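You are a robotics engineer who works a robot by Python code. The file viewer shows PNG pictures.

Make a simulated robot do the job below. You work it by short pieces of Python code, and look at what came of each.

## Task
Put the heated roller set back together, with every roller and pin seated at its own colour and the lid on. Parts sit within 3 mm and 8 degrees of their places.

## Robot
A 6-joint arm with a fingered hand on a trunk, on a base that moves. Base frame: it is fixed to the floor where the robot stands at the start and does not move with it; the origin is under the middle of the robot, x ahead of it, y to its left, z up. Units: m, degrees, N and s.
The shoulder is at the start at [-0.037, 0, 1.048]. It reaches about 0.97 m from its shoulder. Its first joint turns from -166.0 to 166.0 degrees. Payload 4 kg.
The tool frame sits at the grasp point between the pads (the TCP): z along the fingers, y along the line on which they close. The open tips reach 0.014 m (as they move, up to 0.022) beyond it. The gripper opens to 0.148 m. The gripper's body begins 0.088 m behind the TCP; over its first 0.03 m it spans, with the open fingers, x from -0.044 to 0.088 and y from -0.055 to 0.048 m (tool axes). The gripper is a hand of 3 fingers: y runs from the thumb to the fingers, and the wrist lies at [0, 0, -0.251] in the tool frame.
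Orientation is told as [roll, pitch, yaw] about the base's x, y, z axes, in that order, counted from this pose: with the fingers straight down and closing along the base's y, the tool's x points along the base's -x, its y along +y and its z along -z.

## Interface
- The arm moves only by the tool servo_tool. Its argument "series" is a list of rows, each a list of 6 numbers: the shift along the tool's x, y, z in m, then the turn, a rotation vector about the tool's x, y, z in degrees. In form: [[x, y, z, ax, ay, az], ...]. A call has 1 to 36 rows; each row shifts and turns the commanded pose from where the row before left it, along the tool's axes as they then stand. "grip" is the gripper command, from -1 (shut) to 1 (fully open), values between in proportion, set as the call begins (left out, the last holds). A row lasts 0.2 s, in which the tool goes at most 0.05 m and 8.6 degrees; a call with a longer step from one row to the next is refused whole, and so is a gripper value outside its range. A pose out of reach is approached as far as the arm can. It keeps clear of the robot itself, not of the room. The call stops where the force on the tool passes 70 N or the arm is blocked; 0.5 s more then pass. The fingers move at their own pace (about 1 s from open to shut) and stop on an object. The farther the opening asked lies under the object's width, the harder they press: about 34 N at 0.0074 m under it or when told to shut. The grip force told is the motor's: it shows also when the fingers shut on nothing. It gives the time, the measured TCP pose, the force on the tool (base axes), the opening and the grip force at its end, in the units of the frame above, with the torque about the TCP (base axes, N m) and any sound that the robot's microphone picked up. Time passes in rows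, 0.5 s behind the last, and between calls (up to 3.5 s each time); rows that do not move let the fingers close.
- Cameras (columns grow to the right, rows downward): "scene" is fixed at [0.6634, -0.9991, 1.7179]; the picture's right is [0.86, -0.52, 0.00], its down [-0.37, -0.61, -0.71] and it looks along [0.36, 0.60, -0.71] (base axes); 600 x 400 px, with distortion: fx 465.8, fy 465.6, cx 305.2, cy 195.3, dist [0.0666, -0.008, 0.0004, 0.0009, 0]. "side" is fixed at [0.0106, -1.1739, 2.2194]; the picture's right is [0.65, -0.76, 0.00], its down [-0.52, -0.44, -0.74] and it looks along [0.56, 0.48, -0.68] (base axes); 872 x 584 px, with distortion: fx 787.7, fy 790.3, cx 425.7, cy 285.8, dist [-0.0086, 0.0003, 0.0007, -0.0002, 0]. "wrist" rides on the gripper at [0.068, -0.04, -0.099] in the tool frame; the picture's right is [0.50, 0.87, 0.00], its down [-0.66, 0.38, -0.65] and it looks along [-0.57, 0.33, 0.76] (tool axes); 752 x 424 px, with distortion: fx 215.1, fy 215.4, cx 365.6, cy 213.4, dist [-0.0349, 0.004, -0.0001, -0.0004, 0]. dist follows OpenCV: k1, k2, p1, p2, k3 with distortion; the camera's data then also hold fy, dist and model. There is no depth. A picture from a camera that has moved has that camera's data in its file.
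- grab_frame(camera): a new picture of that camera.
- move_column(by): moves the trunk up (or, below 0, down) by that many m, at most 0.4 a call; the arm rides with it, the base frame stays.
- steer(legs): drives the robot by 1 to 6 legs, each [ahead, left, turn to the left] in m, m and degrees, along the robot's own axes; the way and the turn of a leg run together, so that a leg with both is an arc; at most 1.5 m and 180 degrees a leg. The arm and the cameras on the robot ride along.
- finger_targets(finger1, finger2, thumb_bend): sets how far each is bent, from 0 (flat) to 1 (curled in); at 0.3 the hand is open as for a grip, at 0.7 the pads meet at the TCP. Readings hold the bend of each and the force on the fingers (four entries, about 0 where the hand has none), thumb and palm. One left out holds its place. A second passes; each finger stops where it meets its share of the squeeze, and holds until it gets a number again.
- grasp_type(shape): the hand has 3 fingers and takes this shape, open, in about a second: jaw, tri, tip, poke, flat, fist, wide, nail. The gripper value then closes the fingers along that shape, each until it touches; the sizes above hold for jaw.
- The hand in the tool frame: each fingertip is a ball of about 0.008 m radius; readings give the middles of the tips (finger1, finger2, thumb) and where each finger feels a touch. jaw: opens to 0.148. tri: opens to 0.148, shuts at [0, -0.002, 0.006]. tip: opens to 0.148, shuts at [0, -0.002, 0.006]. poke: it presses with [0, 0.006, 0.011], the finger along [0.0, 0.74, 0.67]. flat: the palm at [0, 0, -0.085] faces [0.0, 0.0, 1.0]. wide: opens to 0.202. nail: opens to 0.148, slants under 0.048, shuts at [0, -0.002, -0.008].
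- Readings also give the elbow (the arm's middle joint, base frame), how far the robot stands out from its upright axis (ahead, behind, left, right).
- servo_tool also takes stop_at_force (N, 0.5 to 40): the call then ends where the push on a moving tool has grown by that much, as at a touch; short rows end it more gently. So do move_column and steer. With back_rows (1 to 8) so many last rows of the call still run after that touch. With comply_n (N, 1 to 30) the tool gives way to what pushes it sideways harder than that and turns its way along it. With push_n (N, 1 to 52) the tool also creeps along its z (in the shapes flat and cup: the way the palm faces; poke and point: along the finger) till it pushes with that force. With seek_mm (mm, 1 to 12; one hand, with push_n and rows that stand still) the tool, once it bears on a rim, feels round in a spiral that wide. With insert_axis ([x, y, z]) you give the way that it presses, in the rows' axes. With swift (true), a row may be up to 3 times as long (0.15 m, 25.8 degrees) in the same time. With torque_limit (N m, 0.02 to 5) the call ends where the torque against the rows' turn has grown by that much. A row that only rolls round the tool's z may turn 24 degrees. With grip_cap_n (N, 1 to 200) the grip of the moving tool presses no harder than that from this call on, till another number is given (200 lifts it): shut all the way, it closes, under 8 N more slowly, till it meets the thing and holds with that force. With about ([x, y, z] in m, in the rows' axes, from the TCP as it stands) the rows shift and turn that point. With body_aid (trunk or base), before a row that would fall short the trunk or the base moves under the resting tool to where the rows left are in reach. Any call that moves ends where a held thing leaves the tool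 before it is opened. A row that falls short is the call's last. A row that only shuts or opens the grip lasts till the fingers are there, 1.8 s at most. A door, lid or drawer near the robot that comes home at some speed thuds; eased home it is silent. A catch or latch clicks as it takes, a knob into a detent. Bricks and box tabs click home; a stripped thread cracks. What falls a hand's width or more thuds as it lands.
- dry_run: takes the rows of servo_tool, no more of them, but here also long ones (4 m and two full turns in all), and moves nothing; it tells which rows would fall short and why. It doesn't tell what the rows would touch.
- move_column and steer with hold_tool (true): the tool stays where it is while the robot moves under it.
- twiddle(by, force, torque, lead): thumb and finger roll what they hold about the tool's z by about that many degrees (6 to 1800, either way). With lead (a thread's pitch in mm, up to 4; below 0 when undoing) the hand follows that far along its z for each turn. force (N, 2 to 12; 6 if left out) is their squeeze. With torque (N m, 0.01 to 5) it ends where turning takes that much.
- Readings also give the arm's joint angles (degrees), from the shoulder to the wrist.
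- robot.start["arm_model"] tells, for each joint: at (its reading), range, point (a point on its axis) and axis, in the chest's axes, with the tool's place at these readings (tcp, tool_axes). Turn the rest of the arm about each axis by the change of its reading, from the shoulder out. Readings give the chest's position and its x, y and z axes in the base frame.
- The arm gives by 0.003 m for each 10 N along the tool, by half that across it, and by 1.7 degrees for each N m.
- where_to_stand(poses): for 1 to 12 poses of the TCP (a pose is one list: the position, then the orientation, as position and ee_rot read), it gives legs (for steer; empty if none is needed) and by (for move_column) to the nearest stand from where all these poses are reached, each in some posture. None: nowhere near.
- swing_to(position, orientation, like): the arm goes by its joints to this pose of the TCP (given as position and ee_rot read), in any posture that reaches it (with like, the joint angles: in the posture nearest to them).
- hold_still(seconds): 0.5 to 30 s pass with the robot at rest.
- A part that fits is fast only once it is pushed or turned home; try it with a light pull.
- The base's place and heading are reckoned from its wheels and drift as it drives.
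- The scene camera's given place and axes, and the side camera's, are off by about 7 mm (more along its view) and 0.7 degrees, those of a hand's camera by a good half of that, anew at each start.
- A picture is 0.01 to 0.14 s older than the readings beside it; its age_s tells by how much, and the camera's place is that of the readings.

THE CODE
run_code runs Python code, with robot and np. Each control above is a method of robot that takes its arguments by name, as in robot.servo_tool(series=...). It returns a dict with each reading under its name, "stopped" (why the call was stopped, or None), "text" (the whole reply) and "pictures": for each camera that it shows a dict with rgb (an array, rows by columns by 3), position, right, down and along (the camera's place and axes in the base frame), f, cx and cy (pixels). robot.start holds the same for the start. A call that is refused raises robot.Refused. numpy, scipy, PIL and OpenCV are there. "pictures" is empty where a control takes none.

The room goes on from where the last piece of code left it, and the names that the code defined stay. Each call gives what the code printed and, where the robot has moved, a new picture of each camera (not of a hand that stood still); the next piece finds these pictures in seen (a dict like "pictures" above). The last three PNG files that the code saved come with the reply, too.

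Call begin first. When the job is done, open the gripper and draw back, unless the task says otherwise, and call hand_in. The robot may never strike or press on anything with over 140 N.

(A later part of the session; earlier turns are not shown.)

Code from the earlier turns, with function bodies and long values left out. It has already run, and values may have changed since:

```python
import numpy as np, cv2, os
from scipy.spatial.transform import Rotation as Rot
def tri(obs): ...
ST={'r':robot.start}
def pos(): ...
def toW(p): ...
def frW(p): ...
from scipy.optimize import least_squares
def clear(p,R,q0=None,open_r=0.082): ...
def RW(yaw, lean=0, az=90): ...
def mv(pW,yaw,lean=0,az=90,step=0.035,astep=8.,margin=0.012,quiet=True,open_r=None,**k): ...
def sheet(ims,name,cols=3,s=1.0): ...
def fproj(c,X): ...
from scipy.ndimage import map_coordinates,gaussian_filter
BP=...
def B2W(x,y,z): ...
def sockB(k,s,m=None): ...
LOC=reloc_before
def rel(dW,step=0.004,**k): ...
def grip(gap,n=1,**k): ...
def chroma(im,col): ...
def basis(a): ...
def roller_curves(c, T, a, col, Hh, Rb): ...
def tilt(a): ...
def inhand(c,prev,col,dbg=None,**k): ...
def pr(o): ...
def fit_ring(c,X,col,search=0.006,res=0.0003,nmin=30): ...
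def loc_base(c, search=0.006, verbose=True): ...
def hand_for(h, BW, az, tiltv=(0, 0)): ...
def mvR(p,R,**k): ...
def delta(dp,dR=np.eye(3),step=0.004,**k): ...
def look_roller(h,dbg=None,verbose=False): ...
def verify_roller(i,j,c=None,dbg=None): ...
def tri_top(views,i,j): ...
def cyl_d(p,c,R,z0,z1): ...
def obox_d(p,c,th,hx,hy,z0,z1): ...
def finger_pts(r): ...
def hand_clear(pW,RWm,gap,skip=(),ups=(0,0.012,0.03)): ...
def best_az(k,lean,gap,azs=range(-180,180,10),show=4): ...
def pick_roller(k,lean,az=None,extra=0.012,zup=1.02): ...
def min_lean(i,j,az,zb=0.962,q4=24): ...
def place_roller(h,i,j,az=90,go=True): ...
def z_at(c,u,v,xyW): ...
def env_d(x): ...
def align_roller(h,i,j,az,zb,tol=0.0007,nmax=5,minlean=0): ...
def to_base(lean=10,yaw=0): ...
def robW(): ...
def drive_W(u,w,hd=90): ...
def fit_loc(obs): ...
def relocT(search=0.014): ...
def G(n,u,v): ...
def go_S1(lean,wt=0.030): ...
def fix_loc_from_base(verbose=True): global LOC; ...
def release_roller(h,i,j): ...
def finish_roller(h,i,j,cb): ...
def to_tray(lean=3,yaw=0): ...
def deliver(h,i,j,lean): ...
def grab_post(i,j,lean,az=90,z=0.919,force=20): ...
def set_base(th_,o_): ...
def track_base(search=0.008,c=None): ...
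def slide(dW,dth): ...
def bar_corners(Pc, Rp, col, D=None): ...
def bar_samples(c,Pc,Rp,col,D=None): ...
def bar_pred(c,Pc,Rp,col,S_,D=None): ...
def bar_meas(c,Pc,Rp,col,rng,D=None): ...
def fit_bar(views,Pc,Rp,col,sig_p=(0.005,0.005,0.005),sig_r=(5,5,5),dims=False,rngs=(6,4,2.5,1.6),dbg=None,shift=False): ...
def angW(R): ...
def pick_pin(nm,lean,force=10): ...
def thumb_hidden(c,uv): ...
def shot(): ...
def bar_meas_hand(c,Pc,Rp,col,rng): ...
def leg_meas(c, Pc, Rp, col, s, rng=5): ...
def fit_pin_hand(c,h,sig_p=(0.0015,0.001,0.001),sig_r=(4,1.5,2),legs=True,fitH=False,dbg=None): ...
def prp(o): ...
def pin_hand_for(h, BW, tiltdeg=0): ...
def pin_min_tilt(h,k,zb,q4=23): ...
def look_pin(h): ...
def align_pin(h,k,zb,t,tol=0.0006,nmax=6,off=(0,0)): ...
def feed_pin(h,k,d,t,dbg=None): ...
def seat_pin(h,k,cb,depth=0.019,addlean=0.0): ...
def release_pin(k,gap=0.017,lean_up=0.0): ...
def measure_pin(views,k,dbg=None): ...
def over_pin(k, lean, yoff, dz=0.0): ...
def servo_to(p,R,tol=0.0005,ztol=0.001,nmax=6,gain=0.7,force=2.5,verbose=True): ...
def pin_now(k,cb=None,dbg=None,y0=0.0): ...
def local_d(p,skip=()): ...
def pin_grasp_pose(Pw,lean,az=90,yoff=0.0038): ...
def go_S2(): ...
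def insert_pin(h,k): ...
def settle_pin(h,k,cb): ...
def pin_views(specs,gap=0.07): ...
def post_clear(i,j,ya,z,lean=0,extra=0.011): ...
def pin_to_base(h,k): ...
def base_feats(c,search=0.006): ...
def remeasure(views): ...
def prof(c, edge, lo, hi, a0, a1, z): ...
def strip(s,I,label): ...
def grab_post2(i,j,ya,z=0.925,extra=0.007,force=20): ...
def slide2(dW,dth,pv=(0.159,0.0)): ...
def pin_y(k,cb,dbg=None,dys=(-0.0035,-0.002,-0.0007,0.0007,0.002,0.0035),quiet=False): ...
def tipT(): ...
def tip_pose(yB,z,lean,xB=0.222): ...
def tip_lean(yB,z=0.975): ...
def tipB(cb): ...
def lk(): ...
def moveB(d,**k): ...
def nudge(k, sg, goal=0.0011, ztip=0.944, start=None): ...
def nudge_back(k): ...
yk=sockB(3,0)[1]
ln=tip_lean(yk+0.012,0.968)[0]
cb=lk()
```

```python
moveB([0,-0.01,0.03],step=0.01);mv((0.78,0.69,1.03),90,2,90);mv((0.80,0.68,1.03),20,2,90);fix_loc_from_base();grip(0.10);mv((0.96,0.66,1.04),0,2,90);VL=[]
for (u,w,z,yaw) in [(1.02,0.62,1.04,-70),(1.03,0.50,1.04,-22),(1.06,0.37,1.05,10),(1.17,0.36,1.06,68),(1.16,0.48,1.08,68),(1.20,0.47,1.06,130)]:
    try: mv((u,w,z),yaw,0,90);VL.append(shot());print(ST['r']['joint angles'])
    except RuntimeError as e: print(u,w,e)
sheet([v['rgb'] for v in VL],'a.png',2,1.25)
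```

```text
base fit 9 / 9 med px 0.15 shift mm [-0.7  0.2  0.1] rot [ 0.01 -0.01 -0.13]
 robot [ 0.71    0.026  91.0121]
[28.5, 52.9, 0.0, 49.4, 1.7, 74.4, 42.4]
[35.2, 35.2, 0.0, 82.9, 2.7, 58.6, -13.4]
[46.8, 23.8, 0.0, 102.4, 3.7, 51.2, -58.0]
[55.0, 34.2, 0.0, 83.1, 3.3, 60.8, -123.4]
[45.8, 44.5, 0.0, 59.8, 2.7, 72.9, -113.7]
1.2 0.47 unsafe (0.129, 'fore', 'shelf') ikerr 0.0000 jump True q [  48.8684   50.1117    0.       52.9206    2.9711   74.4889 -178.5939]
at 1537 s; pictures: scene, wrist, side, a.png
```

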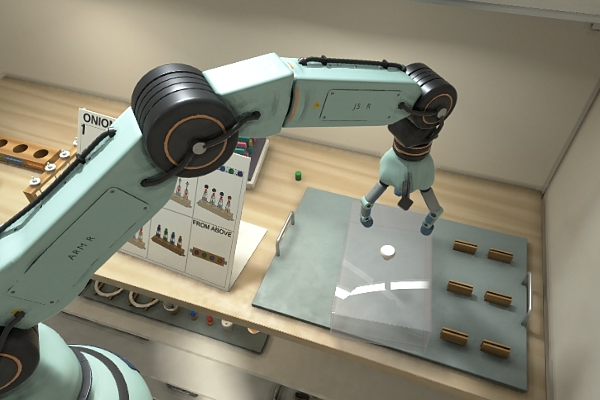

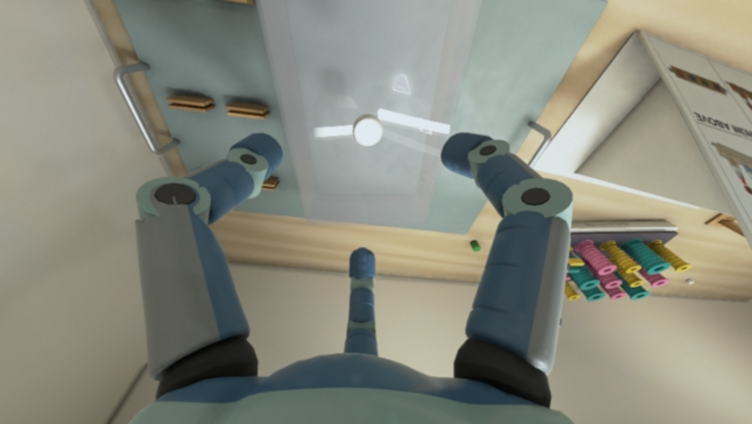

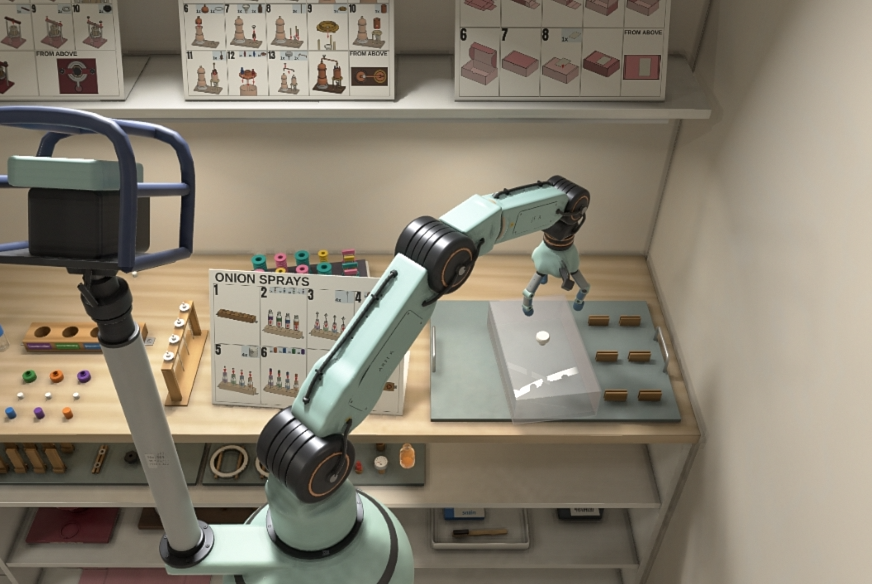

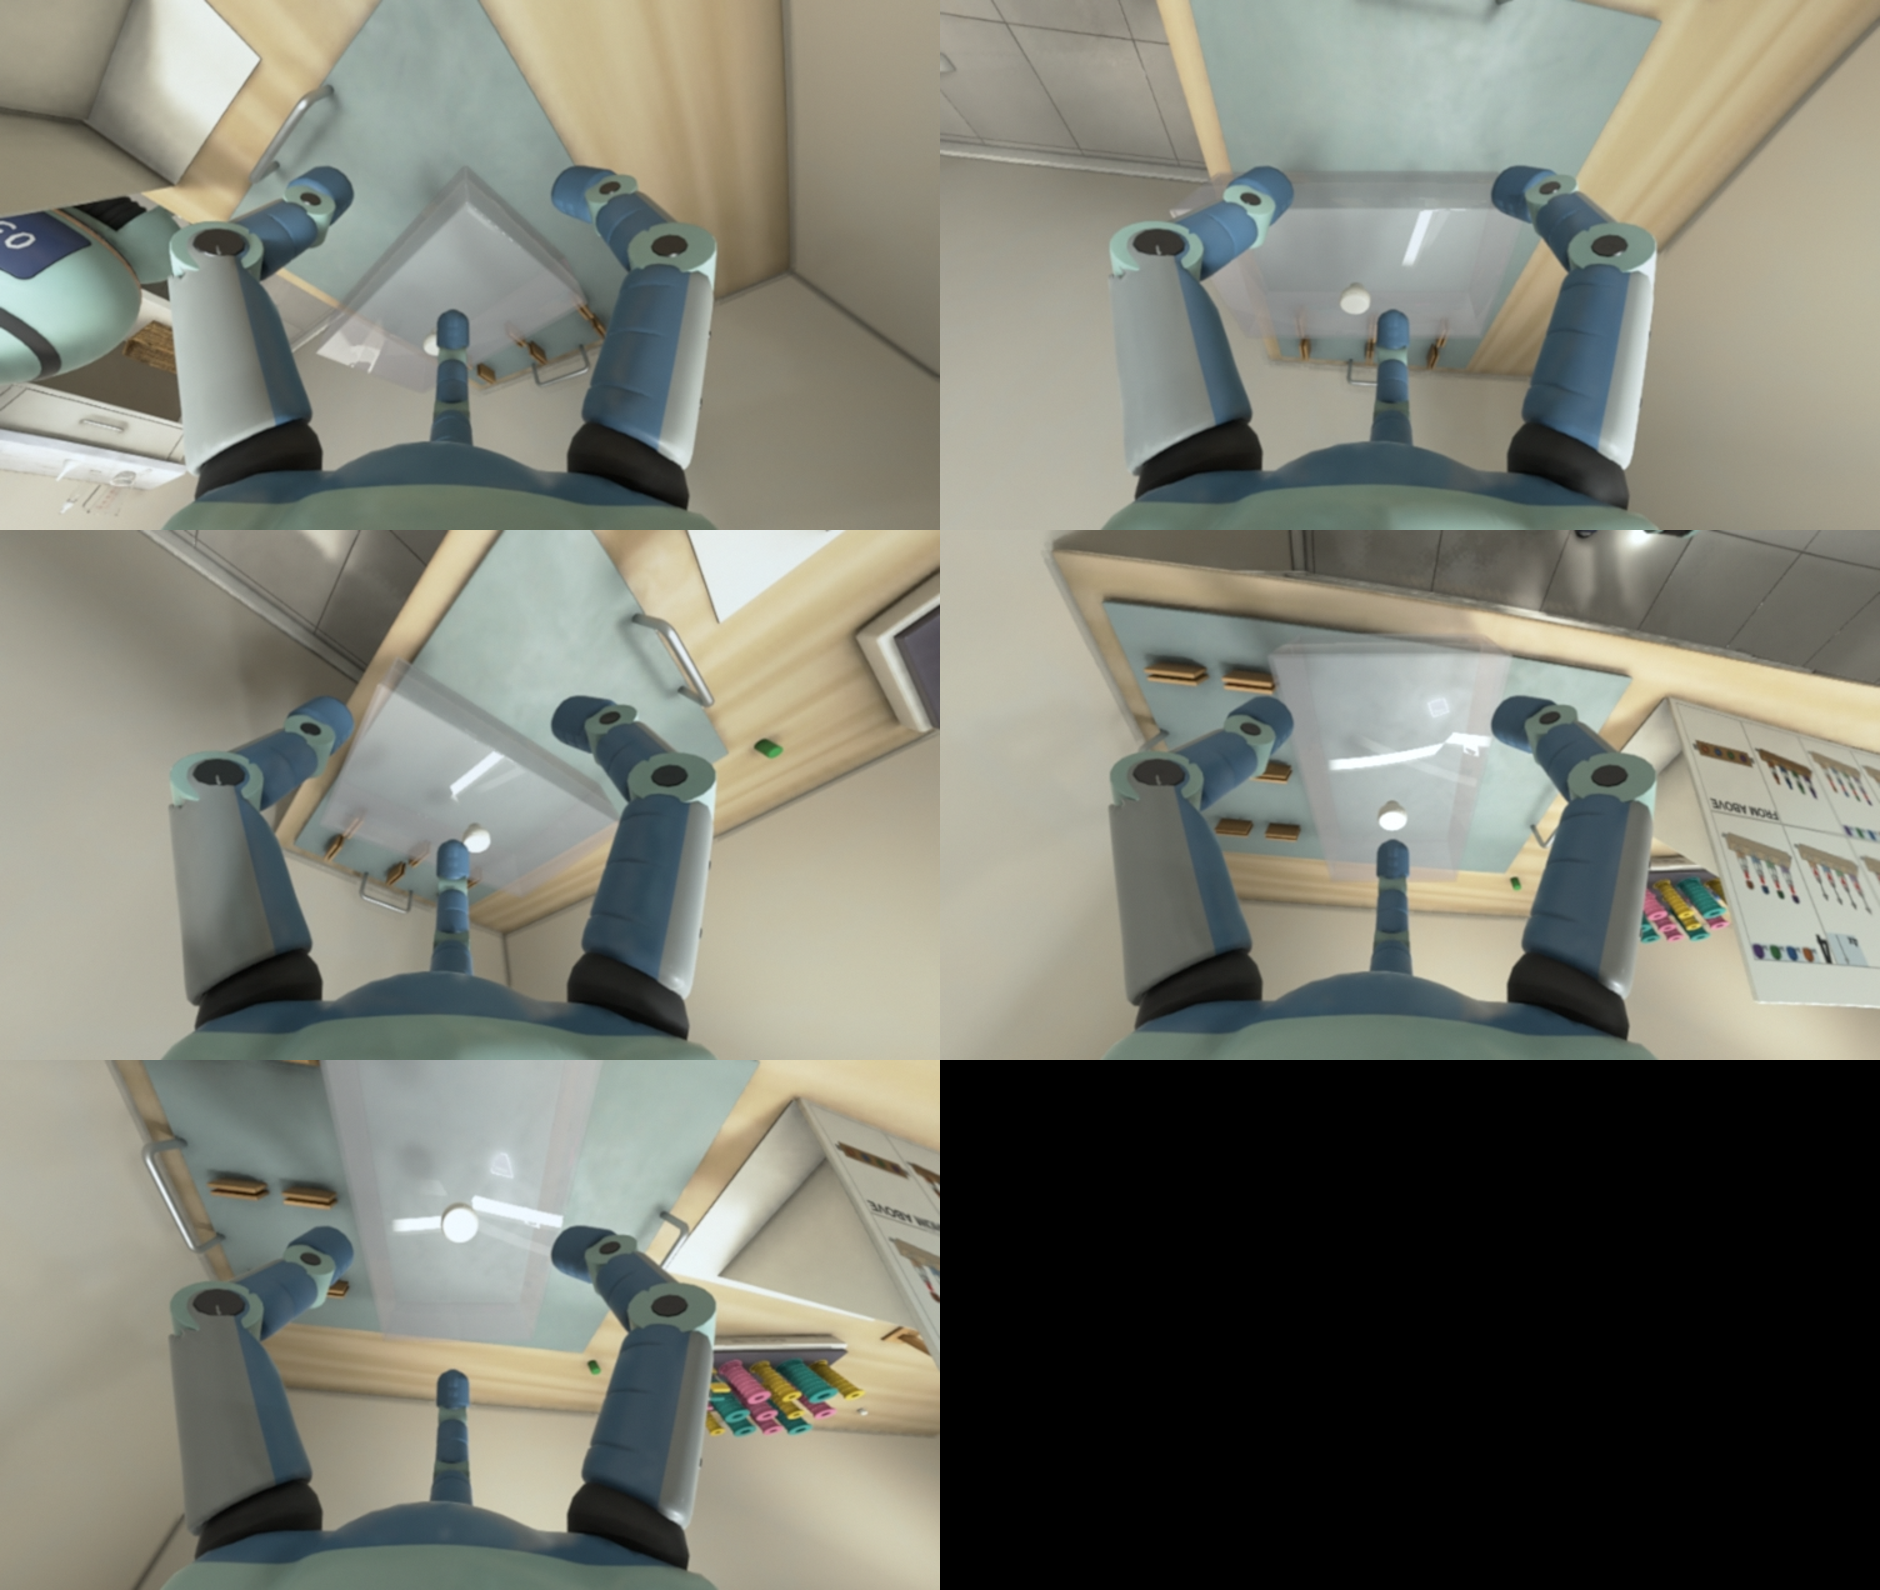

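```python
from scipy.ndimage import gaussian_filter
def lid_edges(L,Wd,Hh):
    a,b=L/2,Wd/2;C=[(-a,-b),(a,-b),(a,b),(-a,b)];E=[]
    for n in range(4):
        p,q=C[n],C[(n+1)%4]
        E.append(('t%d'%n,np.array([*p,0.]),np.array([*q,0.])));E.append(('b%d'%n,np.array([*p,-Hh]),np.array([*q,-Hh])));E.append(('v%d'%n,np.array([*p,0.]),np.array([*p,-Hh])))
    return E
def hand_mask(c):
    I=c['rgb'].astype(np.float32);r,g,b=I[...,0],I[...,1],I[...,2]
    m=np.zeros(I.shape[:2],np.uint8);tips=np.array(c['tips']) if 'tips' in c else None
    r_=np.hypot(*c['tipr']) if 'tipr' in c else c.get('open_r',0.058)
    P=finger_pts(r_);n=len(P)//3
    for f in range(3):
        ch=P[f*n:(f+1)*n];d=ch[-1][0][:2]/np.linalg.norm(ch[-1][0][:2]);ch=ch+[(np.r_[d*0.036,-0.10],0.013)]
        for (x0,q0),(x1,q1) in zip(ch[:-1],ch[1:]):
            for t in np.linspace(0,1,8):
                X=c['tp']+c['tR']@(x0+(x1-x0)*t);uv=fproj(c,X)[0];dist=(X-c['position'])@c['along']
                if dist>0.005 and np.abs(uv).max()<2000: cv2.circle(m,tuple(uv.astype(int)),int(215*(q0+(q1-q0)*t+0.002)/dist)+3,1,-1)
    m[345:]=1;return m
def draw_lid(c,P,R,dims,Z=2.4,pts=None,box=None):
    I=cv2.resize(c['rgb'],None,fx=Z,fy=Z,interpolation=cv2.INTER_CUBIC)
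    for nm,p,q in lid_edges(*dims):
        X=P+(p+(q-p)*np.linspace(0,1,30 if nm[0]!='v' else 10)[:,None])@R.T;ok=((X-c['position'])@c['along'])/np.linalg.norm(X-c['position'],axis=1)>0.4
        for uv in fproj(c,X)[ok]: cv2.circle(I,tuple(((uv+0.5)*Z).astype(int)),1,(255,0,0) if nm[0]=='t' else (0,0,255),-1)
    if pts is not None:
        for uv in pts: cv2.circle(I,tuple(((uv+0.5)*Z).astype(int)),1,(255,255,0),-1)
    return I if box is None else I[int(box[1]*Z):int(box[3]*Z),int(box[0]*Z):int(box[2]*Z)]
def lid_meas(c,P,R,dims,rng,use=None,step=0.012,thr=1.2):
    if 'sm' not in c: c['sm']=[gaussian_filter(c['rgb'][...,i].astype(np.float32),0.8) for i in range(3)];c['hm']=hand_mask(c)
    S=[];M=[];N=[];o=np.arange(-rng-2,rng+2.01,0.2)
    for e,(nm,p,q) in enumerate(lid_edges(*dims)):
        if use is not None and not use(nm): continue
        ln=np.linalg.norm(q-p)
        for t in np.arange(0.008,ln-0.005,step)/ln:
            ts=t+np.linspace(-0.004,0.004,7)/ln;X=P+(p+(q-p)*ts[:,None])@R.T;v=X[3]-c['position']
            if v@c['along']/np.linalg.norm(v)<0.42: continue
            uv=fproj(c,X);d=uv[-1]-uv[0]
            if np.linalg.norm(d)<1.5 or not(6<uv[3,0]<745 and 6<uv[3,1]<417): continue
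            d/=np.linalg.norm(d);n=np.array([d[1],-d[0]]);G=uv[:,None]+o[None,:,None]*n
            if map_coordinates(c['hm'],[G[3,:,1],G[3,:,0]],order=0,mode='nearest').any(): continue
            pr_=np.stack([map_coordinates(s,[G[...,1],G[...,0]],order=1,mode='nearest').mean(0) for s in c['sm']],-1)
            g=(pr_[10:]-pr_[:-10])/2;lum=g.mean(1);gm=np.sqrt(lum**2+6*((g-lum[:,None])**2).sum(1))[5:-5];oo=o[10:-10]
            k=gm.argmax()
            if gm[k]<thr or k in(0,len(gm)-1): continue
            kk=np.arange(max(0,k-4),min(len(gm),k+5));w=np.clip(gm[kk]-0.8*gm[k],0,None);of=(oo[kk]*w).sum()/w.sum()
            S.append((e,t,nm));M.append(uv[3]+of*n);N.append(n)
    return S,np.array(M).reshape(-1,2),np.array(N).reshape(-1,2)
def lid_res(c,P,R,dims,m):
    S,M,N=m
    if not S: return np.zeros(0)
    E=lid_edges(*dims);X=P+np.array([E[e][1]+(E[e][2]-E[e][1])*t for e,t,_ in S])@R.T;return((fproj(c,X)-M)*N).sum(1)
for v in VL: v['open_r']=0.058
x=np.array([1.157,0.478,0.938,np.radians(97.7),0.303,0.181])
def un(x): return frW(x[:3]),LOC['R']@Rot.from_euler('z',x[3]).as_matrix(),(x[4],x[5],x[2]-0.8648)
for rng in(6,4,2.5,2,2):
    ms=[lid_meas(v,*un(x),rng) for v in VL]
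    s=least_squares(lambda x:np.concatenate([lid_res(v,*un(x),m) for v,m in zip(VL,ms)]),x,x_scale=1e-3,loss='cauchy',f_scale=max(0.4,rng/5));x=s.x
    print(x[:3],np.degrees(x[3]),x[4:],len(s.fun),np.median(np.abs(s.fun)))
for v,m in zip(VL,ms):
    r=lid_res(v,*un(x),m);nm=np.array([q[2] for q in m[0]]);print({k:(int((nm==k).sum()),round(float(np.median(r[nm==k])),1)) for k in sorted(set(nm))})
xL=x.copy()
sheet([draw_lid(v,*un(x),pts=m[1],box=b) for v,m,b in zip(VL,ms,[(180,60,560,330),(150,60,530,330),(180,60,560,330),(180,60,560,330),(180,0,560,270)])][:4],'a.png',2)
```

```text
[1.1545 0.4777 0.9441] 97.8566121019387 [0.3002 0.1803] 620 0.8385253499188918
[1.1544 0.4779 0.9442] 97.88494880320219 [0.3001 0.1807] 602 0.7461806998295037
[1.1542 0.478  0.9443] 97.96843266486192 [0.3002 0.1809] 592 0.6669480102851099
[1.154  0.478  0.9447] 97.98090041109351 [0.3003 0.1808] 554 0.6057854746889633
[1.154  0.4781 0.9446] 97.98098262008675 [0.3003 0.1809] 548 0.5970261410724371
{np.str_('b0'): (9, -0.4), np.str_('b1'): (14, 0.8), np.str_('b2'): (24, 0.4), np.str_('b3'): (11, -0.6), np.str_('t0'): (13, -0.0), np.str_('t1'): (14, 0.1), np.str_('t2'): (24, -0.1), np.str_('t3'): (14, -0.5), np.str_('v1'): (5, 0.4), np.str_('v2'): (6, 1.4), np.str_('v3'): (2, -0.3)}
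{np.str_('b0'): (21, -0.7), np.str_('b1'): (9, -1.5), np.str_('b2'): (17, 0.4), np.str_('b3'): (4, -0.6), np.str_('t0'): (19, 0.6), np.str_('t1'): (6, -0.7), np.str_('t2'): (13, -0.0), np.str_('v0'): (3, 0.4), np.str_('v1'): (5, -1.0), np.str_('v3'): (1, 1.4)}
{np.str_('b0'): (16, -0.9), np.str_('b1'): (12, -1.2), np.str_('b2'): (20, 0.2), np.str_('b3'): (1, 1.4), np.str_('t0'): (14, -0.0), np.str_('t1'): (9, -0.6), np.str_('t2'): (19, -0.2), np.str_('t3'): (9, 0.4), np.str_('v0'): (3, -0.2), np.str_('v1'): (2, -0.4), np.str_('v3'): (6, -0.0)}
{np.str_('b0'): (23, -0.5), np.str_('b1'): (6, -1.3), np.str_('b2'): (12, -1.5), np.str_('b3'): (12, 0.5), np.str_('t0'): (17, 0.8), np.str_('t1'): (8, -0.1), np.str_('t2'): (15, -1.0), np.str_('t3'): (14, -0.0), np.str_('v0'): (5, -1.0), np.str_('v1'): (4, 0.0), np.str_('v2'): (6, -1.3), np.str_('v3'): (5, -0.6)}
{np.str_('b0'): (20, -0.9), np.str_('b1'): (7, -1.6), np.str_('b2'): (4, -1.6), np.str_('t0'): (15, 1.0), np.str_('t1'): (7, -0.7), np.str_('t2'): (13, -1.2), np.str_('v1'): (5, -1.0), np.str_('v2'): (5, -0.8)}
at 1537 s; pictures: a.png
```

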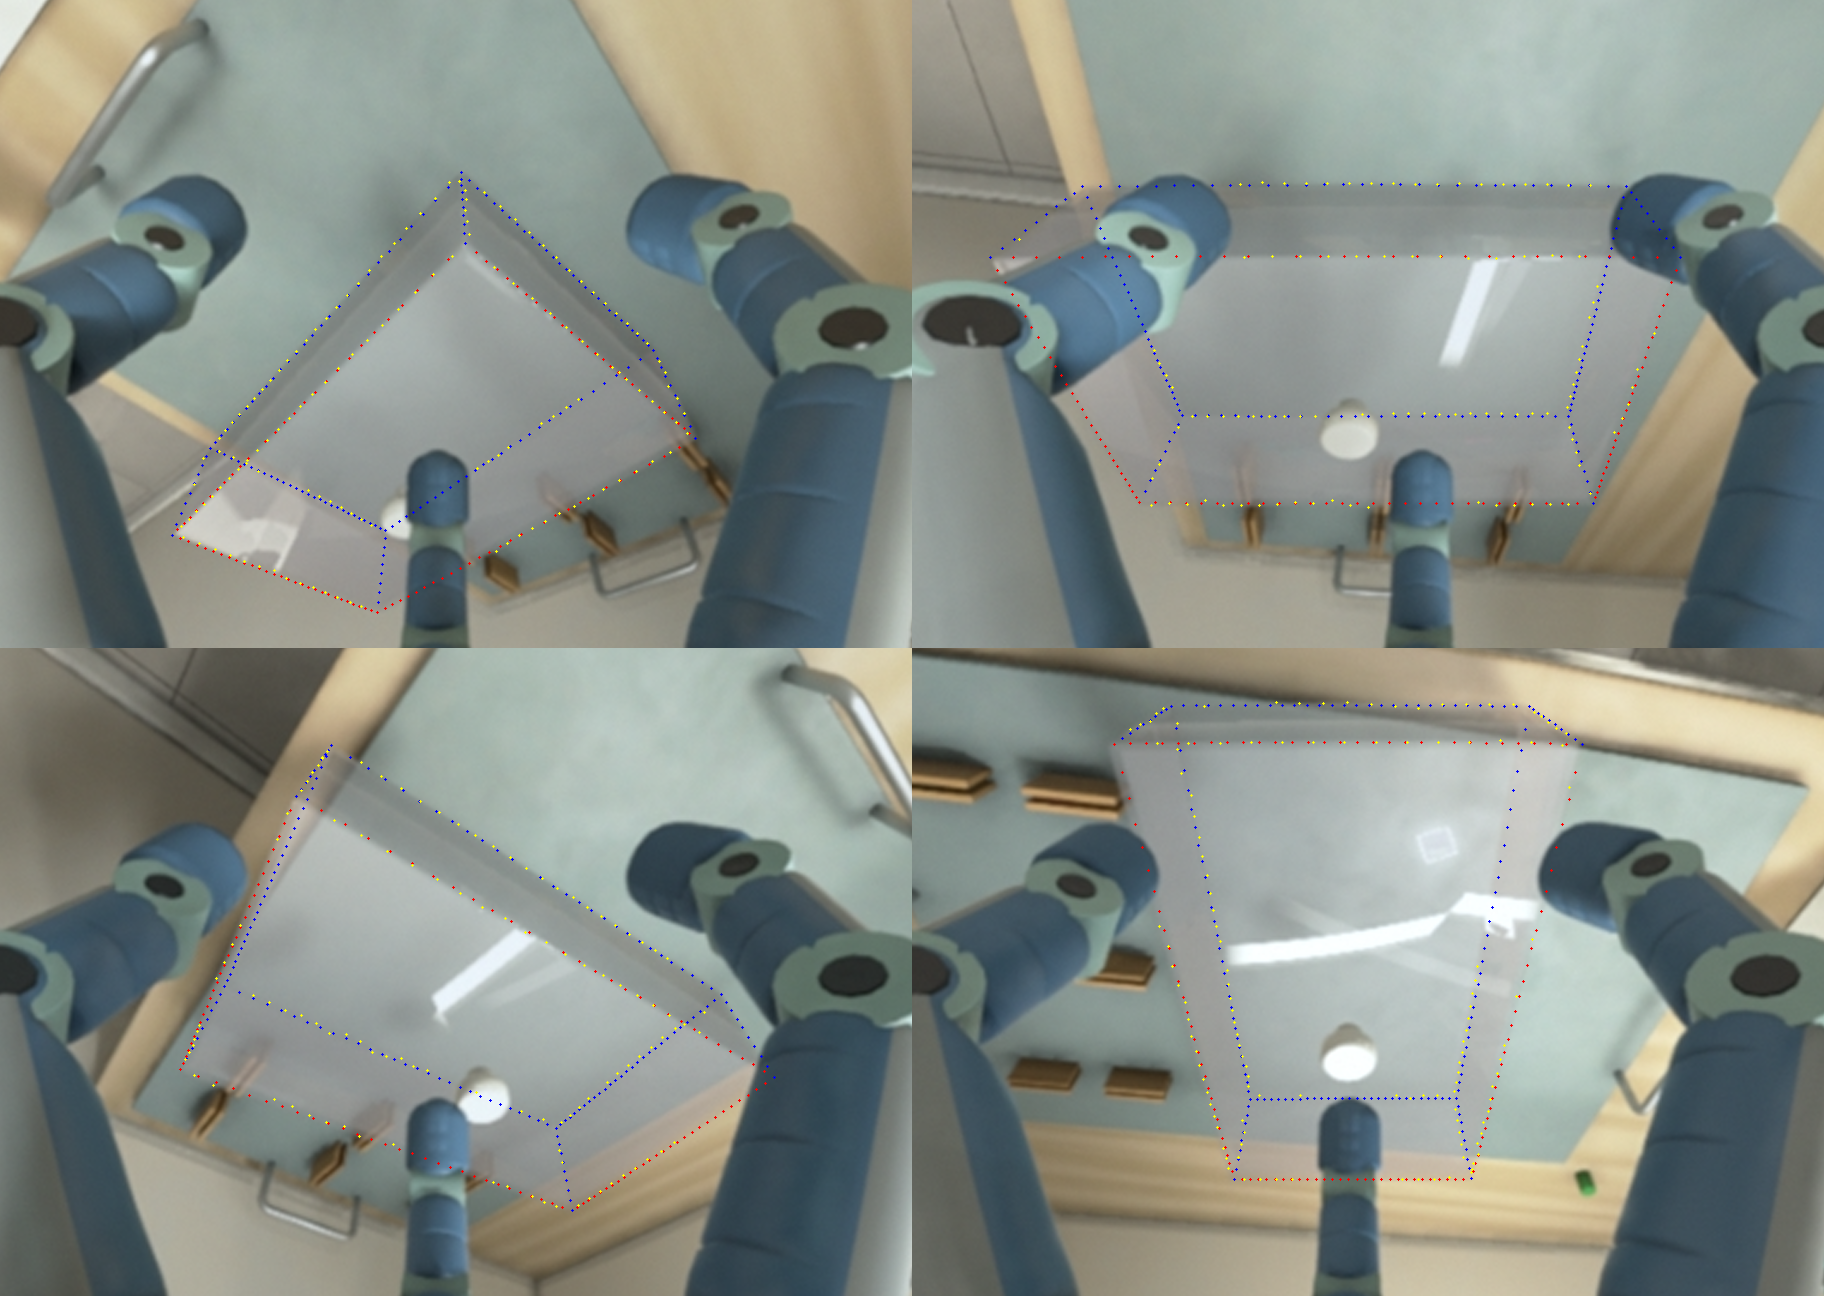

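```python
mv((1.16,0.44,1.06),30,0,90);mv((1.03,0.47,1.03),-22,0,90);VK=[]
mv((1.0,0.455,0.99),-5,0,90,step=0.02);VK.append(shot())
mv((1.02,0.47,1.03),-22,0,90,step=0.02)
mv((1.154,0.478,1.04),-22,0,90,step=0.02);VK.append(shot())
mv((1.154,0.478,1.01),-22,0,90,step=0.01);VK.append(shot())
for v in VK: v['open_r']=0.058
T=[]
for v in VK+[VL[1],VL[3],VL[4]]:
    uv=fproj(v,frW([1.154,0.478,0.96]))[0].astype(int);T.append(cv2.resize(v['rgb'][max(0,uv[1]-40):uv[1]+40,uv[0]-40:uv[0]+40],(560,560),interpolation=cv2.INTER_CUBIC))
sheet(T,'a.png',3)
```

```text
at 1548 s; pictures: scene, wrist, side, a.png
```

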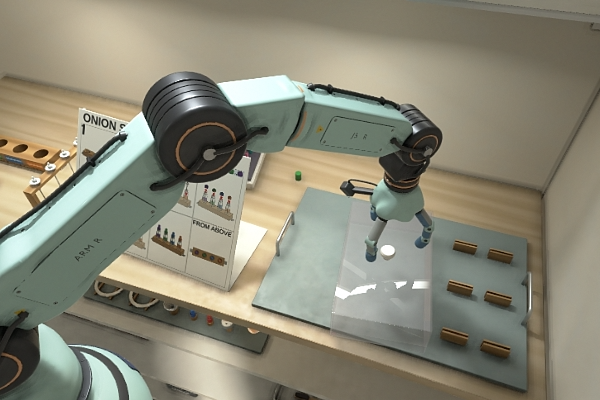

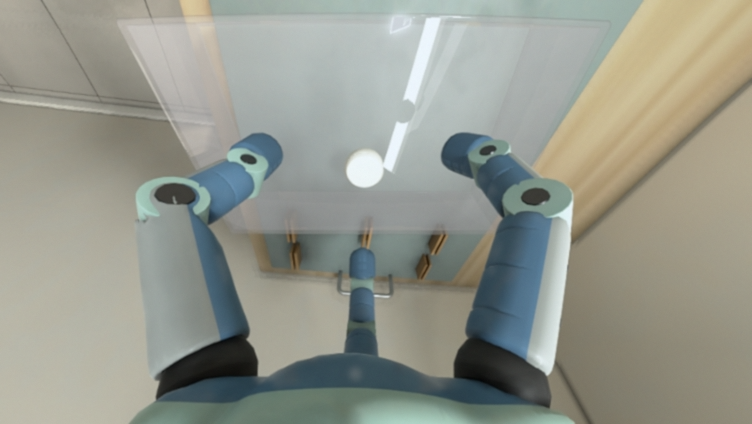

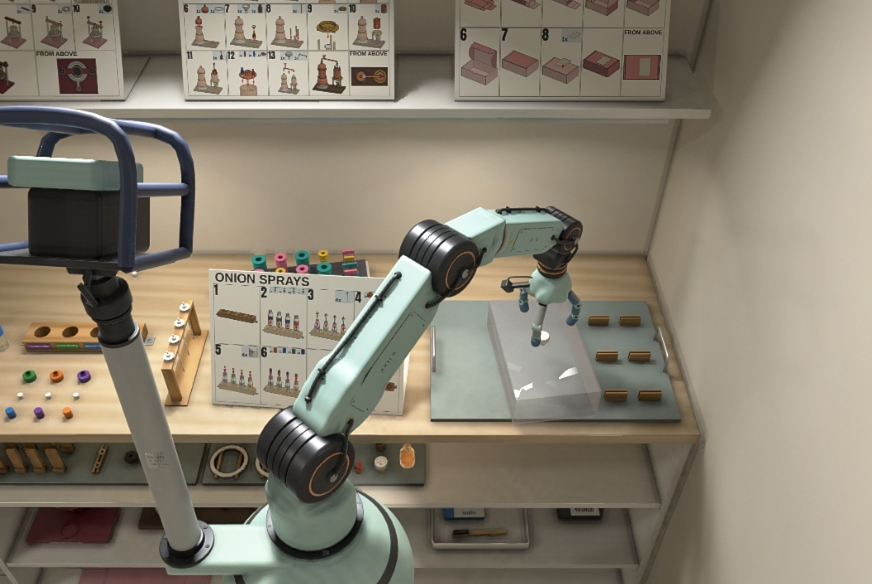

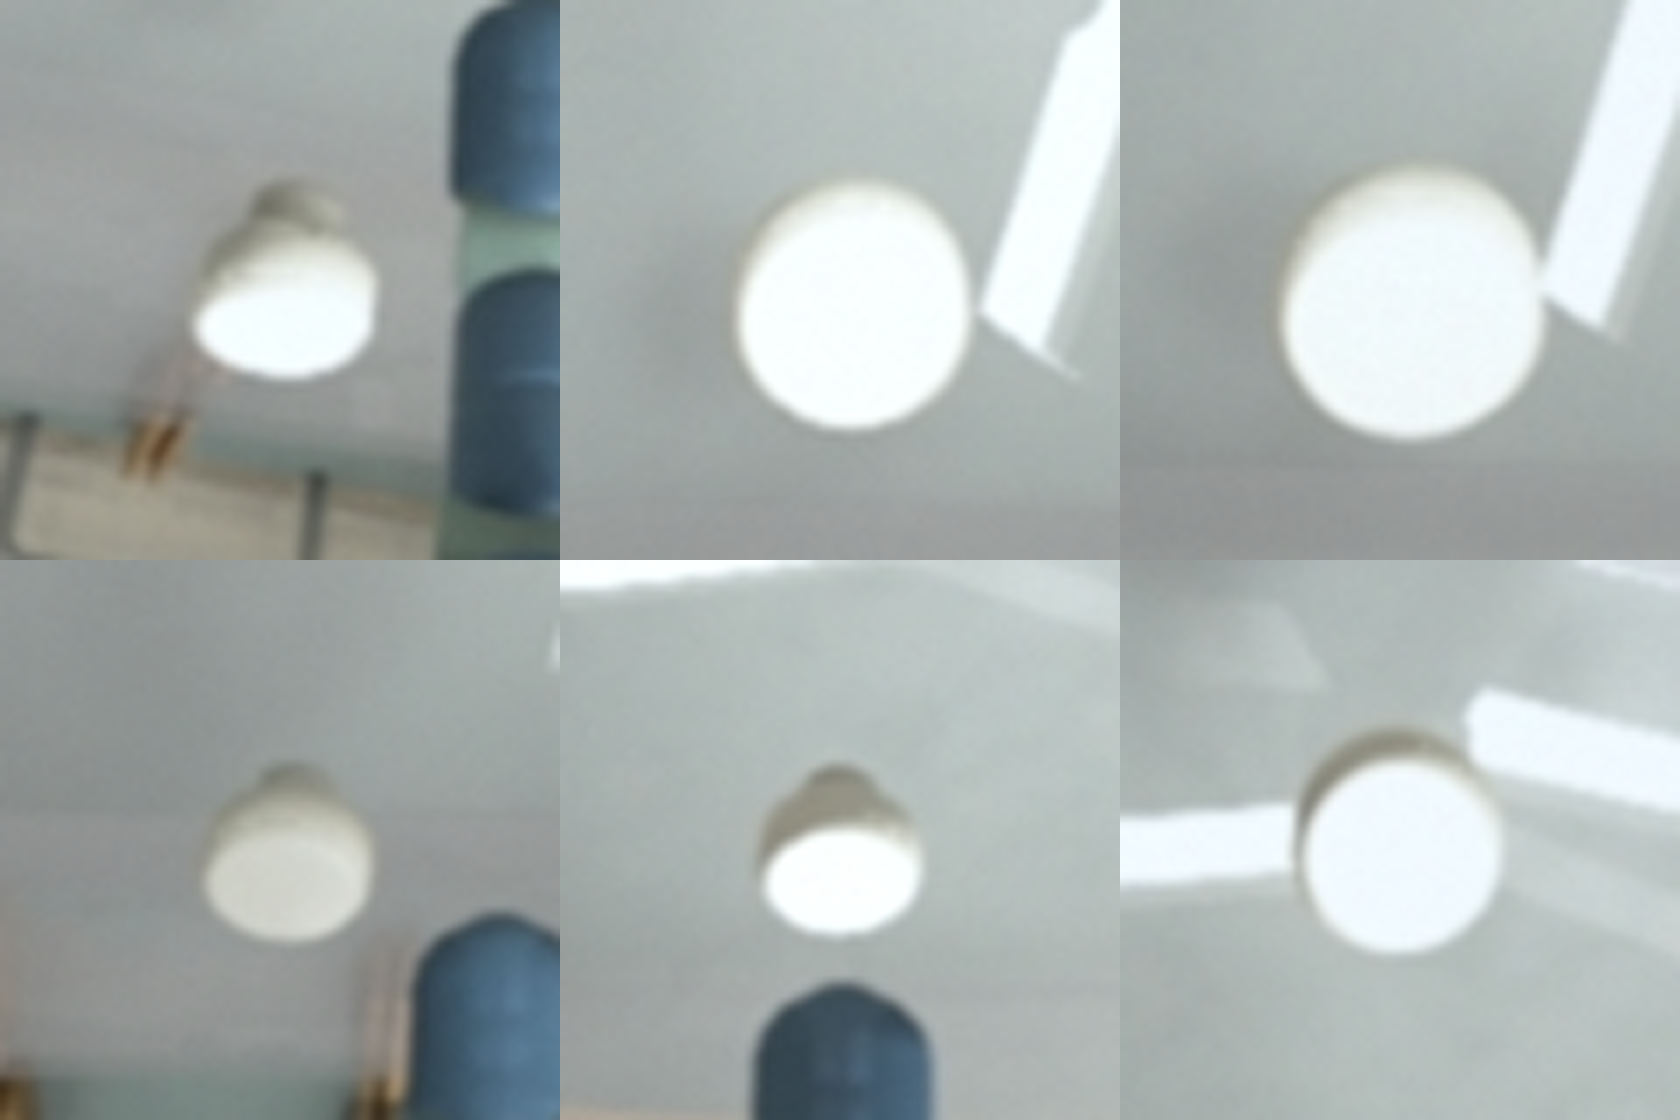

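```python
VS=VK+[VL[1],VL[3],VL[4]];cen=[(285,327),(293,316),(293,322),(288,328),(281,320),(283,297)];obs=[]
for v,(a,b) in zip(VS,cen):
    uv=fproj(v,frW([1.154,0.478,0.96]))[0].astype(int);obs.append((v,uv[0]-40+a/7-0.5,uv[1]-40+b/7-0.5))
X,e=tri(obs);KT=toW(X);print(KT,e)
T=[]
for v,o in zip(VS,obs):
    uv=fproj(v,frW([1.154,0.478,0.96]))[0].astype(int);I=cv2.resize(v['rgb'][uv[1]-40:uv[1]+40,uv[0]-40:uv[0]+40],(560,560),interpolation=cv2.INTER_CUBIC);sh=np.array(o[1:])-fproj(v,X)[0]
    for R_,dz,col in((0.015,0,(255,0,0)),(0.015,-0.010,(0,0,255)),(0.008,0.9446-KT[2],(0,160,0))):
        for t in np.linspace(0,2*np.pi,40):
            p=fproj(v,frW(KT+[R_*np.cos(t),R_*np.sin(t),dz]))[0]+sh;cv2.circle(I,tuple(((p-uv+40.5)*7).astype(int)),1,col,-1)
    T.append(I)
sheet(T,'a.png',3)
# lid with wall thickness
def lid_pts(c,P,R,dims,S,tw):
    E=lid_edges(*dims);cl=R.T@(c['position']-P);a,b=dims[0]/2,dims[1]/2;out=[]
    front=[cl[1]<-b,cl[0]>a,cl[1]>b,cl[0]<-a];nrm=[np.array(n,float) for n in((0,-1,0),(1,0,0),(0,1,0),(-1,0,0))]
    for e,t,nm in S:
        p=E[e][1]+(E[e][2]-E[e][1])*t;n=int(nm[1])
        if nm[0]=='b' and not front[n]: p=p-tw*nrm[n]
        out.append(p)
    return P+np.array(out)@R.T
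def lid_res(c,P,R,dims,m,tw=0.0):
    S,M,N=m
    if not S: return np.zeros(0)
    return((fproj(c,lid_pts(c,P,R,dims,S,tw))-M)*N).sum(1)
VA=VL+VK;x=np.r_[xL,0.002,np.zeros(3*len(VA))]
def unv(x,n): P,R,d=un(x[:6]);return P+x[7+3*n:10+3*n],R,d
for rng in(3,2.5,2):
    ms=[lid_meas(v,*unv(x,n),rng,use=lambda nm:nm[0]!='v') for n,v in enumerate(VA)]
    def f(x):
        r=np.concatenate([lid_res(v,*unv(x,n),m,x[6]) for n,(v,m) in enumerate(zip(VA,ms))]);return np.r_[np.sign(r)*np.sqrt(np.log1p((r/0.35)**2)),x[7:]/0.0007]
    x=least_squares(f,x,x_scale=1e-3).x;print(x[:3],np.degrees(x[3]),x[4:7]*1000)
print((x[7:]*1000).round(1).reshape(-1,3).tolist())
for n,(v,m) in enumerate(zip(VA,ms)):
    r=lid_res(v,*unv(x,n),m,x[6]);nm=np.array([q[2] for q in m[0]]);print({str(k):(int((nm==k).sum()),round(float(np.median(r[nm==k])),1)) for k in sorted(set(nm))})
xL2=x.copy()
```

```text
[1.1547 0.4788 0.9672] [0.0007, 0.0006, 0.0004, 0.0013, 0.0005, 0.0014]
[1.1543 0.4781 0.9453] 98.07371652653646 [299.1377 181.286    2.0216]
[1.1543 0.478  0.9456] 98.08791671817791 [298.6085 180.9953   1.7108]
[1.1543 0.478  0.9454] 98.0954662344096 [298.8431 181.1366   1.7817]
[[0.9, 1.2, -0.4], [-1.0, 0.3, 0.5], [-0.8, -0.4, -0.6], [0.1, -1.2, -0.8], [0.0, -1.2, -1.1], [-1.2, 1.2, -0.3], [0.9, -0.4, -0.6], [1.2, 0.5, -0.7]]
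{'b0': (10, 0.6), 'b1': (14, 0.3), 'b2': (24, 0.2), 'b3': (10, 0.6), 't0': (14, -0.2), 't1': (14, -0.3), 't2': (24, -0.2), 't3': (14, -0.2)}
{'b0': (21, -0.0), 'b1': (10, 0.0), 'b2': (17, 0.0), 'b3': (4, 0.2), 't0': (18, 0.1), 't1': (7, -0.2), 't2': (12, -0.0)}
{'b0': (16, -0.1), 'b1': (12, 0.2), 'b2': (20, 0.2), 'b3': (1, 2.7), 't0': (12, 0.0), 't1': (10, -0.0), 't2': (19, -0.2), 't3': (9, 0.1)}
{'b0': (22, -0.1), 'b1': (6, 0.0), 'b2': (23, -0.0), 'b3': (12, 0.4), 't0': (20, -0.0), 't1': (8, 0.3), 't2': (19, -0.4), 't3': (14, -0.1)}
{'b0': (16, -0.2), 'b1': (13, -0.0), 'b2': (21, -0.0), 't0': (17, 0.1), 't1': (7, -0.6), 't2': (13, -0.5)}
{'b0': (13, 0.4), 'b1': (12, -0.2), 'b2': (19, -0.1), 't0': (9, 0.3), 't1': (13, 0.1), 't2': (19, 0.5)}
{'b0': (20, 0.0), 'b1': (8, -0.2), 'b2': (7, 3.2), 'b3': (6, -0.0), 't0': (24, -0.0), 't1': (7, 0.1), 't2': (19, -0.0), 't3': (8, -0.1)}
{'b0': (19, 0.3), 'b1': (1, 1.4), 'b2': (18, 2.7), 'b3': (7, 0.1), 't0': (21, 0.1), 't1': (4, -0.5), 't2': (18, -1.7), 't3': (8, -0.2)}
at 1548 s; pictures: a.png
```

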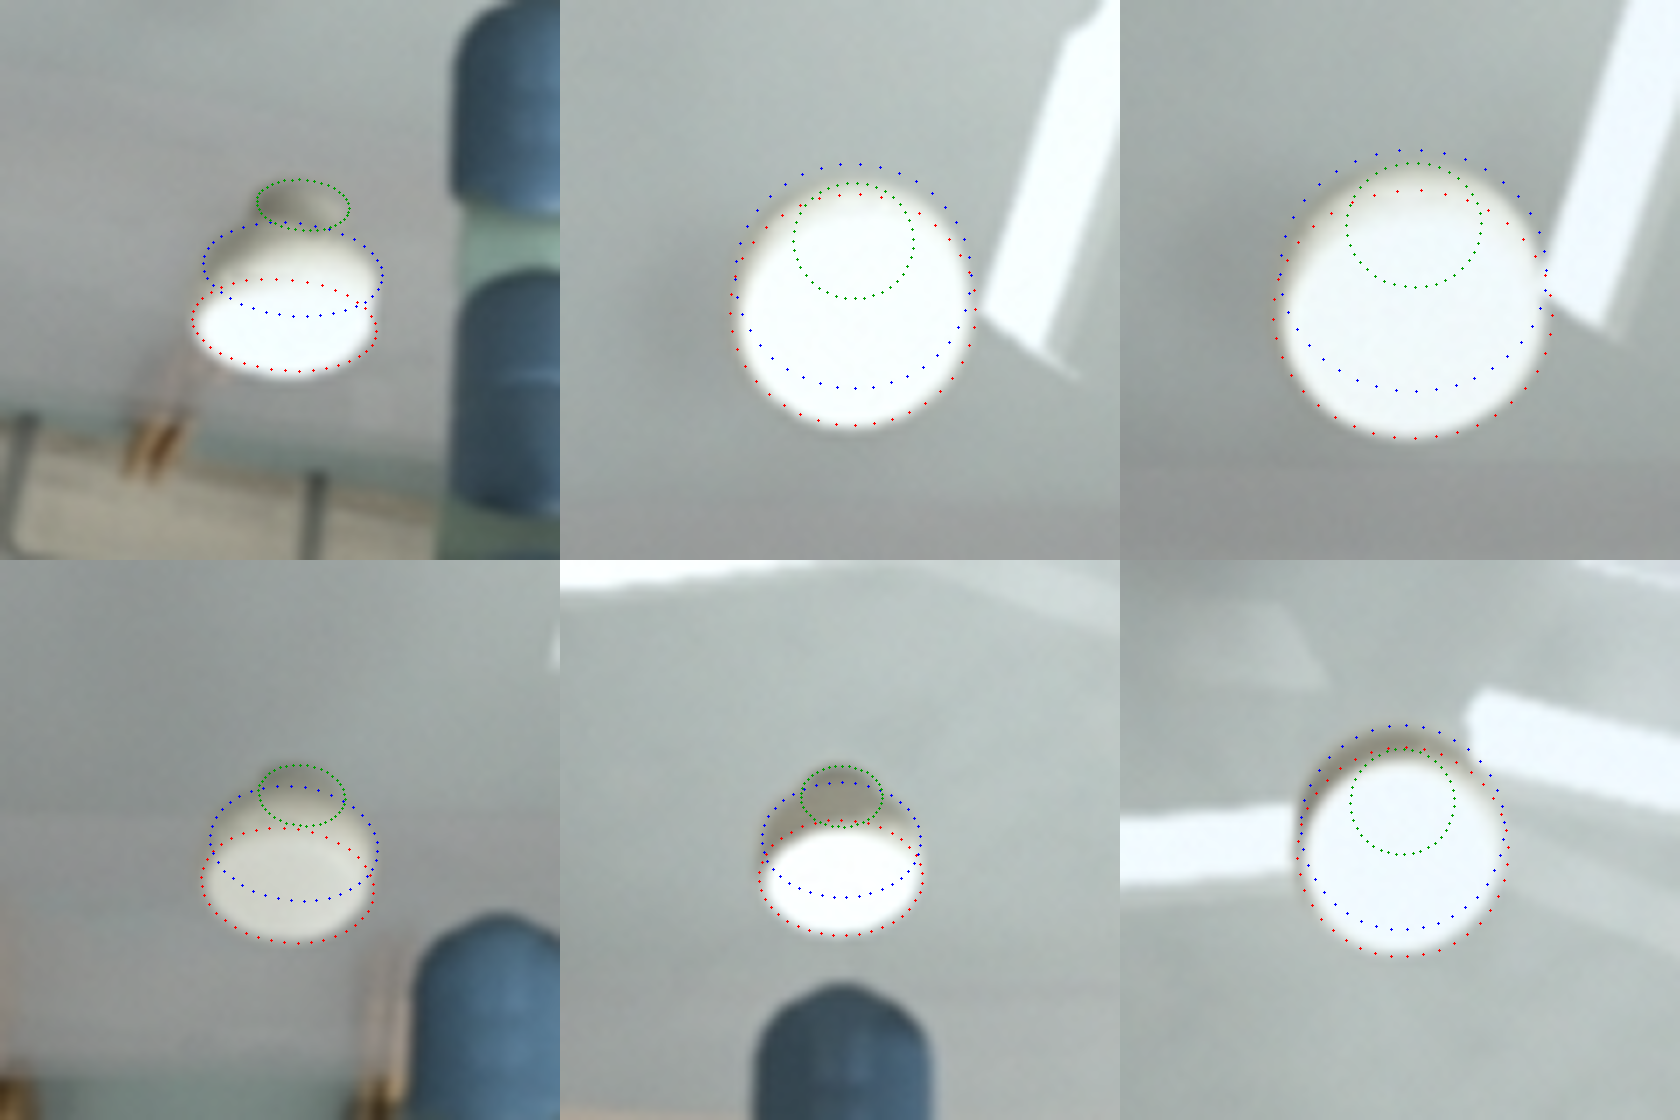

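```python
LD=(0.2992,0.1812,0.0803);TW=0.002
def lid_cloud(P,ang):
    R=Rot.from_euler('z',ang,degrees=True).as_matrix();return np.concatenate([np.array(P)+(p+(q-p)*np.linspace(0,1,9 if nm[0]!='v' else 3)[:,None])@R.T for nm,p,q in lid_edges(*LD)])
def lid_clear(P,ang):
    best=(9,'')
    for X in lid_cloud(P,ang):
        for k,d in env_d(X).items():
            if d<best[0]: best=(round(float(d),3),k)
    return best
CB=B2W(0.118,0.053,0)[:2];thB=np.degrees(BP['th']);ZC=1.058
WAY=[(1.1543,0.478,-22),(1.1543,0.49,55),(1.10,0.575,52),(1.02,0.642,52),(0.92,0.682,58),(0.80,0.70,64),(CB[0],CB[1]-0.006,thB+60)]
q=np.array(ST['r']['joint angles'],float)
for (a,b) in zip(WAY[:-1],WAY[1:]):
    o=[]
    for t in np.linspace(0,1,7):
        u,w,ps=np.array(a)+(np.array(b)-np.array(a))*t
        bb,q,e=clear(frW([u,w,ZC]),RW(ps,0,90),q,0.025);o.append((lid_clear([u,w,ZC-0.015],ps+120),bb,round(q[3]),round(e*1000,1),round(q[6])))
    print(b,'lid',min(x[0] for x in o),'arm',min(x[1] for x in o),'q4',min(x[2] for x in o),'ik',max(x[3] for x in o),'q6',o[-1][4])
print(CB,thB)
```

```text
(1.1543, 0.49, 55) lid (0.12, 'sign') arm (0.126, 'fore', 'shelf') q4 61 ik 0.0 q6 -100
(1.1, 0.575, 52) lid (0.088, 'sign') arm (0.052, 'fore', 'shelf') q4 47 ik 0.0 q6 -88
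(1.02, 0.642, 52) lid (0.073, 'sign') arm (0.016, 'fore', 'shelf') q4 36 ik 0.0 q6 -79
(0.92, 0.682, 58) lid (0.039, 'sign') arm (0.014, 'fore', 'shelf') q4 36 ik 0.0 q6 -76
(0.8, 0.7, 64) lid (0.046, 'sign') arm (0.012, 'fore', 'shelf') q4 36 ik 0.0 q6 -71
(np.float64(0.6069020447988286), np.float64(0.7114302269928547), np.float64(69.25747938146161)) lid (0.048, 'sign') arm (0.011, 'fore', 'shelf') q4 31 ik 0.0 q6 -60
[0.6069 0.7174] 9.257479381461604
at 1548 s; pictures: none, as the robot has not moved
```

```python
def fit_knob(c,X0):
    # silhouette of the cap: returns top centre (base frame) at fixed height
    L=gaussian_filter(c['rgb'].astype(np.float32).mean(2),0.7);X=np.array(X0,float)
    for rng in(5,3,2):
        v=(c['position']-X)[:2];a0=np.arctan2(v[1],v[0]);A=a0+np.radians(np.arange(75,286,6));pts=[];ang=[]
        for a in A:
            d=np.array([np.cos(a),np.sin(a),0]);p=fproj(c,X+0.0148*d)[0];n=fproj(c,X+0.0158*d)[0]-p;n/=np.linalg.norm(n);o=np.arange(-rng-1,rng+1.01,0.1);G=p+o[:,None]*n
            pr_=map_coordinates(L,[G[:,1],G[:,0]],order=1);g=pr_[:-10]-pr_[10:];k=g.argmax()
            if g[k]>8: pts.append(p+o[k+5]*n);ang.append(a)
        pts=np.array(pts);ang=np.array(ang);D=np.c_[np.cos(ang),np.sin(ang),0*ang]
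        def f(x):
            Y=X+[x[0],x[1],0];p=fproj(c,Y+x[2]*D);n=fproj(c,Y+(x[2]+0.001)*D)-p;n/=np.linalg.norm(n,axis=1)[:,None];return np.r_[((p-pts)*n).sum(1),(x[2]-0.0146)/0.0005]
        s=least_squares(f,[0,0,0.0146],x_scale=1e-3,loss='cauchy',f_scale=0.4);X=X+[s.x[0],s.x[1],0]
    return X,s.x[2],len(pts)
grip(0.052,n=2)
for dz in(0.028,0.014):
    c=shot();X,Rk,n=fit_knob(c,frW(KT));e=toW(c['tp'])-toW(X);print('knob',toW(X),round(Rk*1000,1),n,'err',e*1000)
    rel([-e[0]*0.8,-e[1]*0.8,dz-e[2]],step=0.004,stop_at_force=2.5)
c=shot();X,Rk,n=fit_knob(c,frW(KT));e=toW(c['tp'])-toW(X);print('knob',toW(X),round(Rk*1000,1),n,'err',e*1000)
r=rel([-e[0]*0.7,-e[1]*0.7,0.963-toW(pos())[2]],step=0.003,stop_at_force=2.5);print(r['stopped'],toW(pos()))
r=rel([0,0,-0.006],step=0.0006,stop_at_force=2.5,gain=0);print(r['stopped'],toW(pos()),r['wrist_force'],r['finger forces'],r['fingertips'])
```

```text
knob [1.1551 0.4787 0.9672] 13.7 36 err [-2.0572 -1.8723 42.2555]
knob [1.1558 0.4776 0.9672] 13.9 36 err [-0.2076  0.2068 27.7208]
knob [1.1552 0.4787 0.9672] 13.9 36 err [-0.5982  1.7516 15.1374]
None [1.1557 0.4787 0.9625]
stopped in row 11: the force on the tool changed by as much as was asked; the commanded pose now lies on the row's line, as far along as the tool got [1.1563 0.4789 0.9596] [-0.6, 0.1, 1.0] [0.0, 1.9, 0.0, 0.0, 0.0, 0.0] [[0.0299, 0.0178, 0.0058], [-0.0284, 0.0172, 0.0063], [0.0004, -0.0339, 0.0066]]
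at 1556 s; pictures: scene, wrist, side
```

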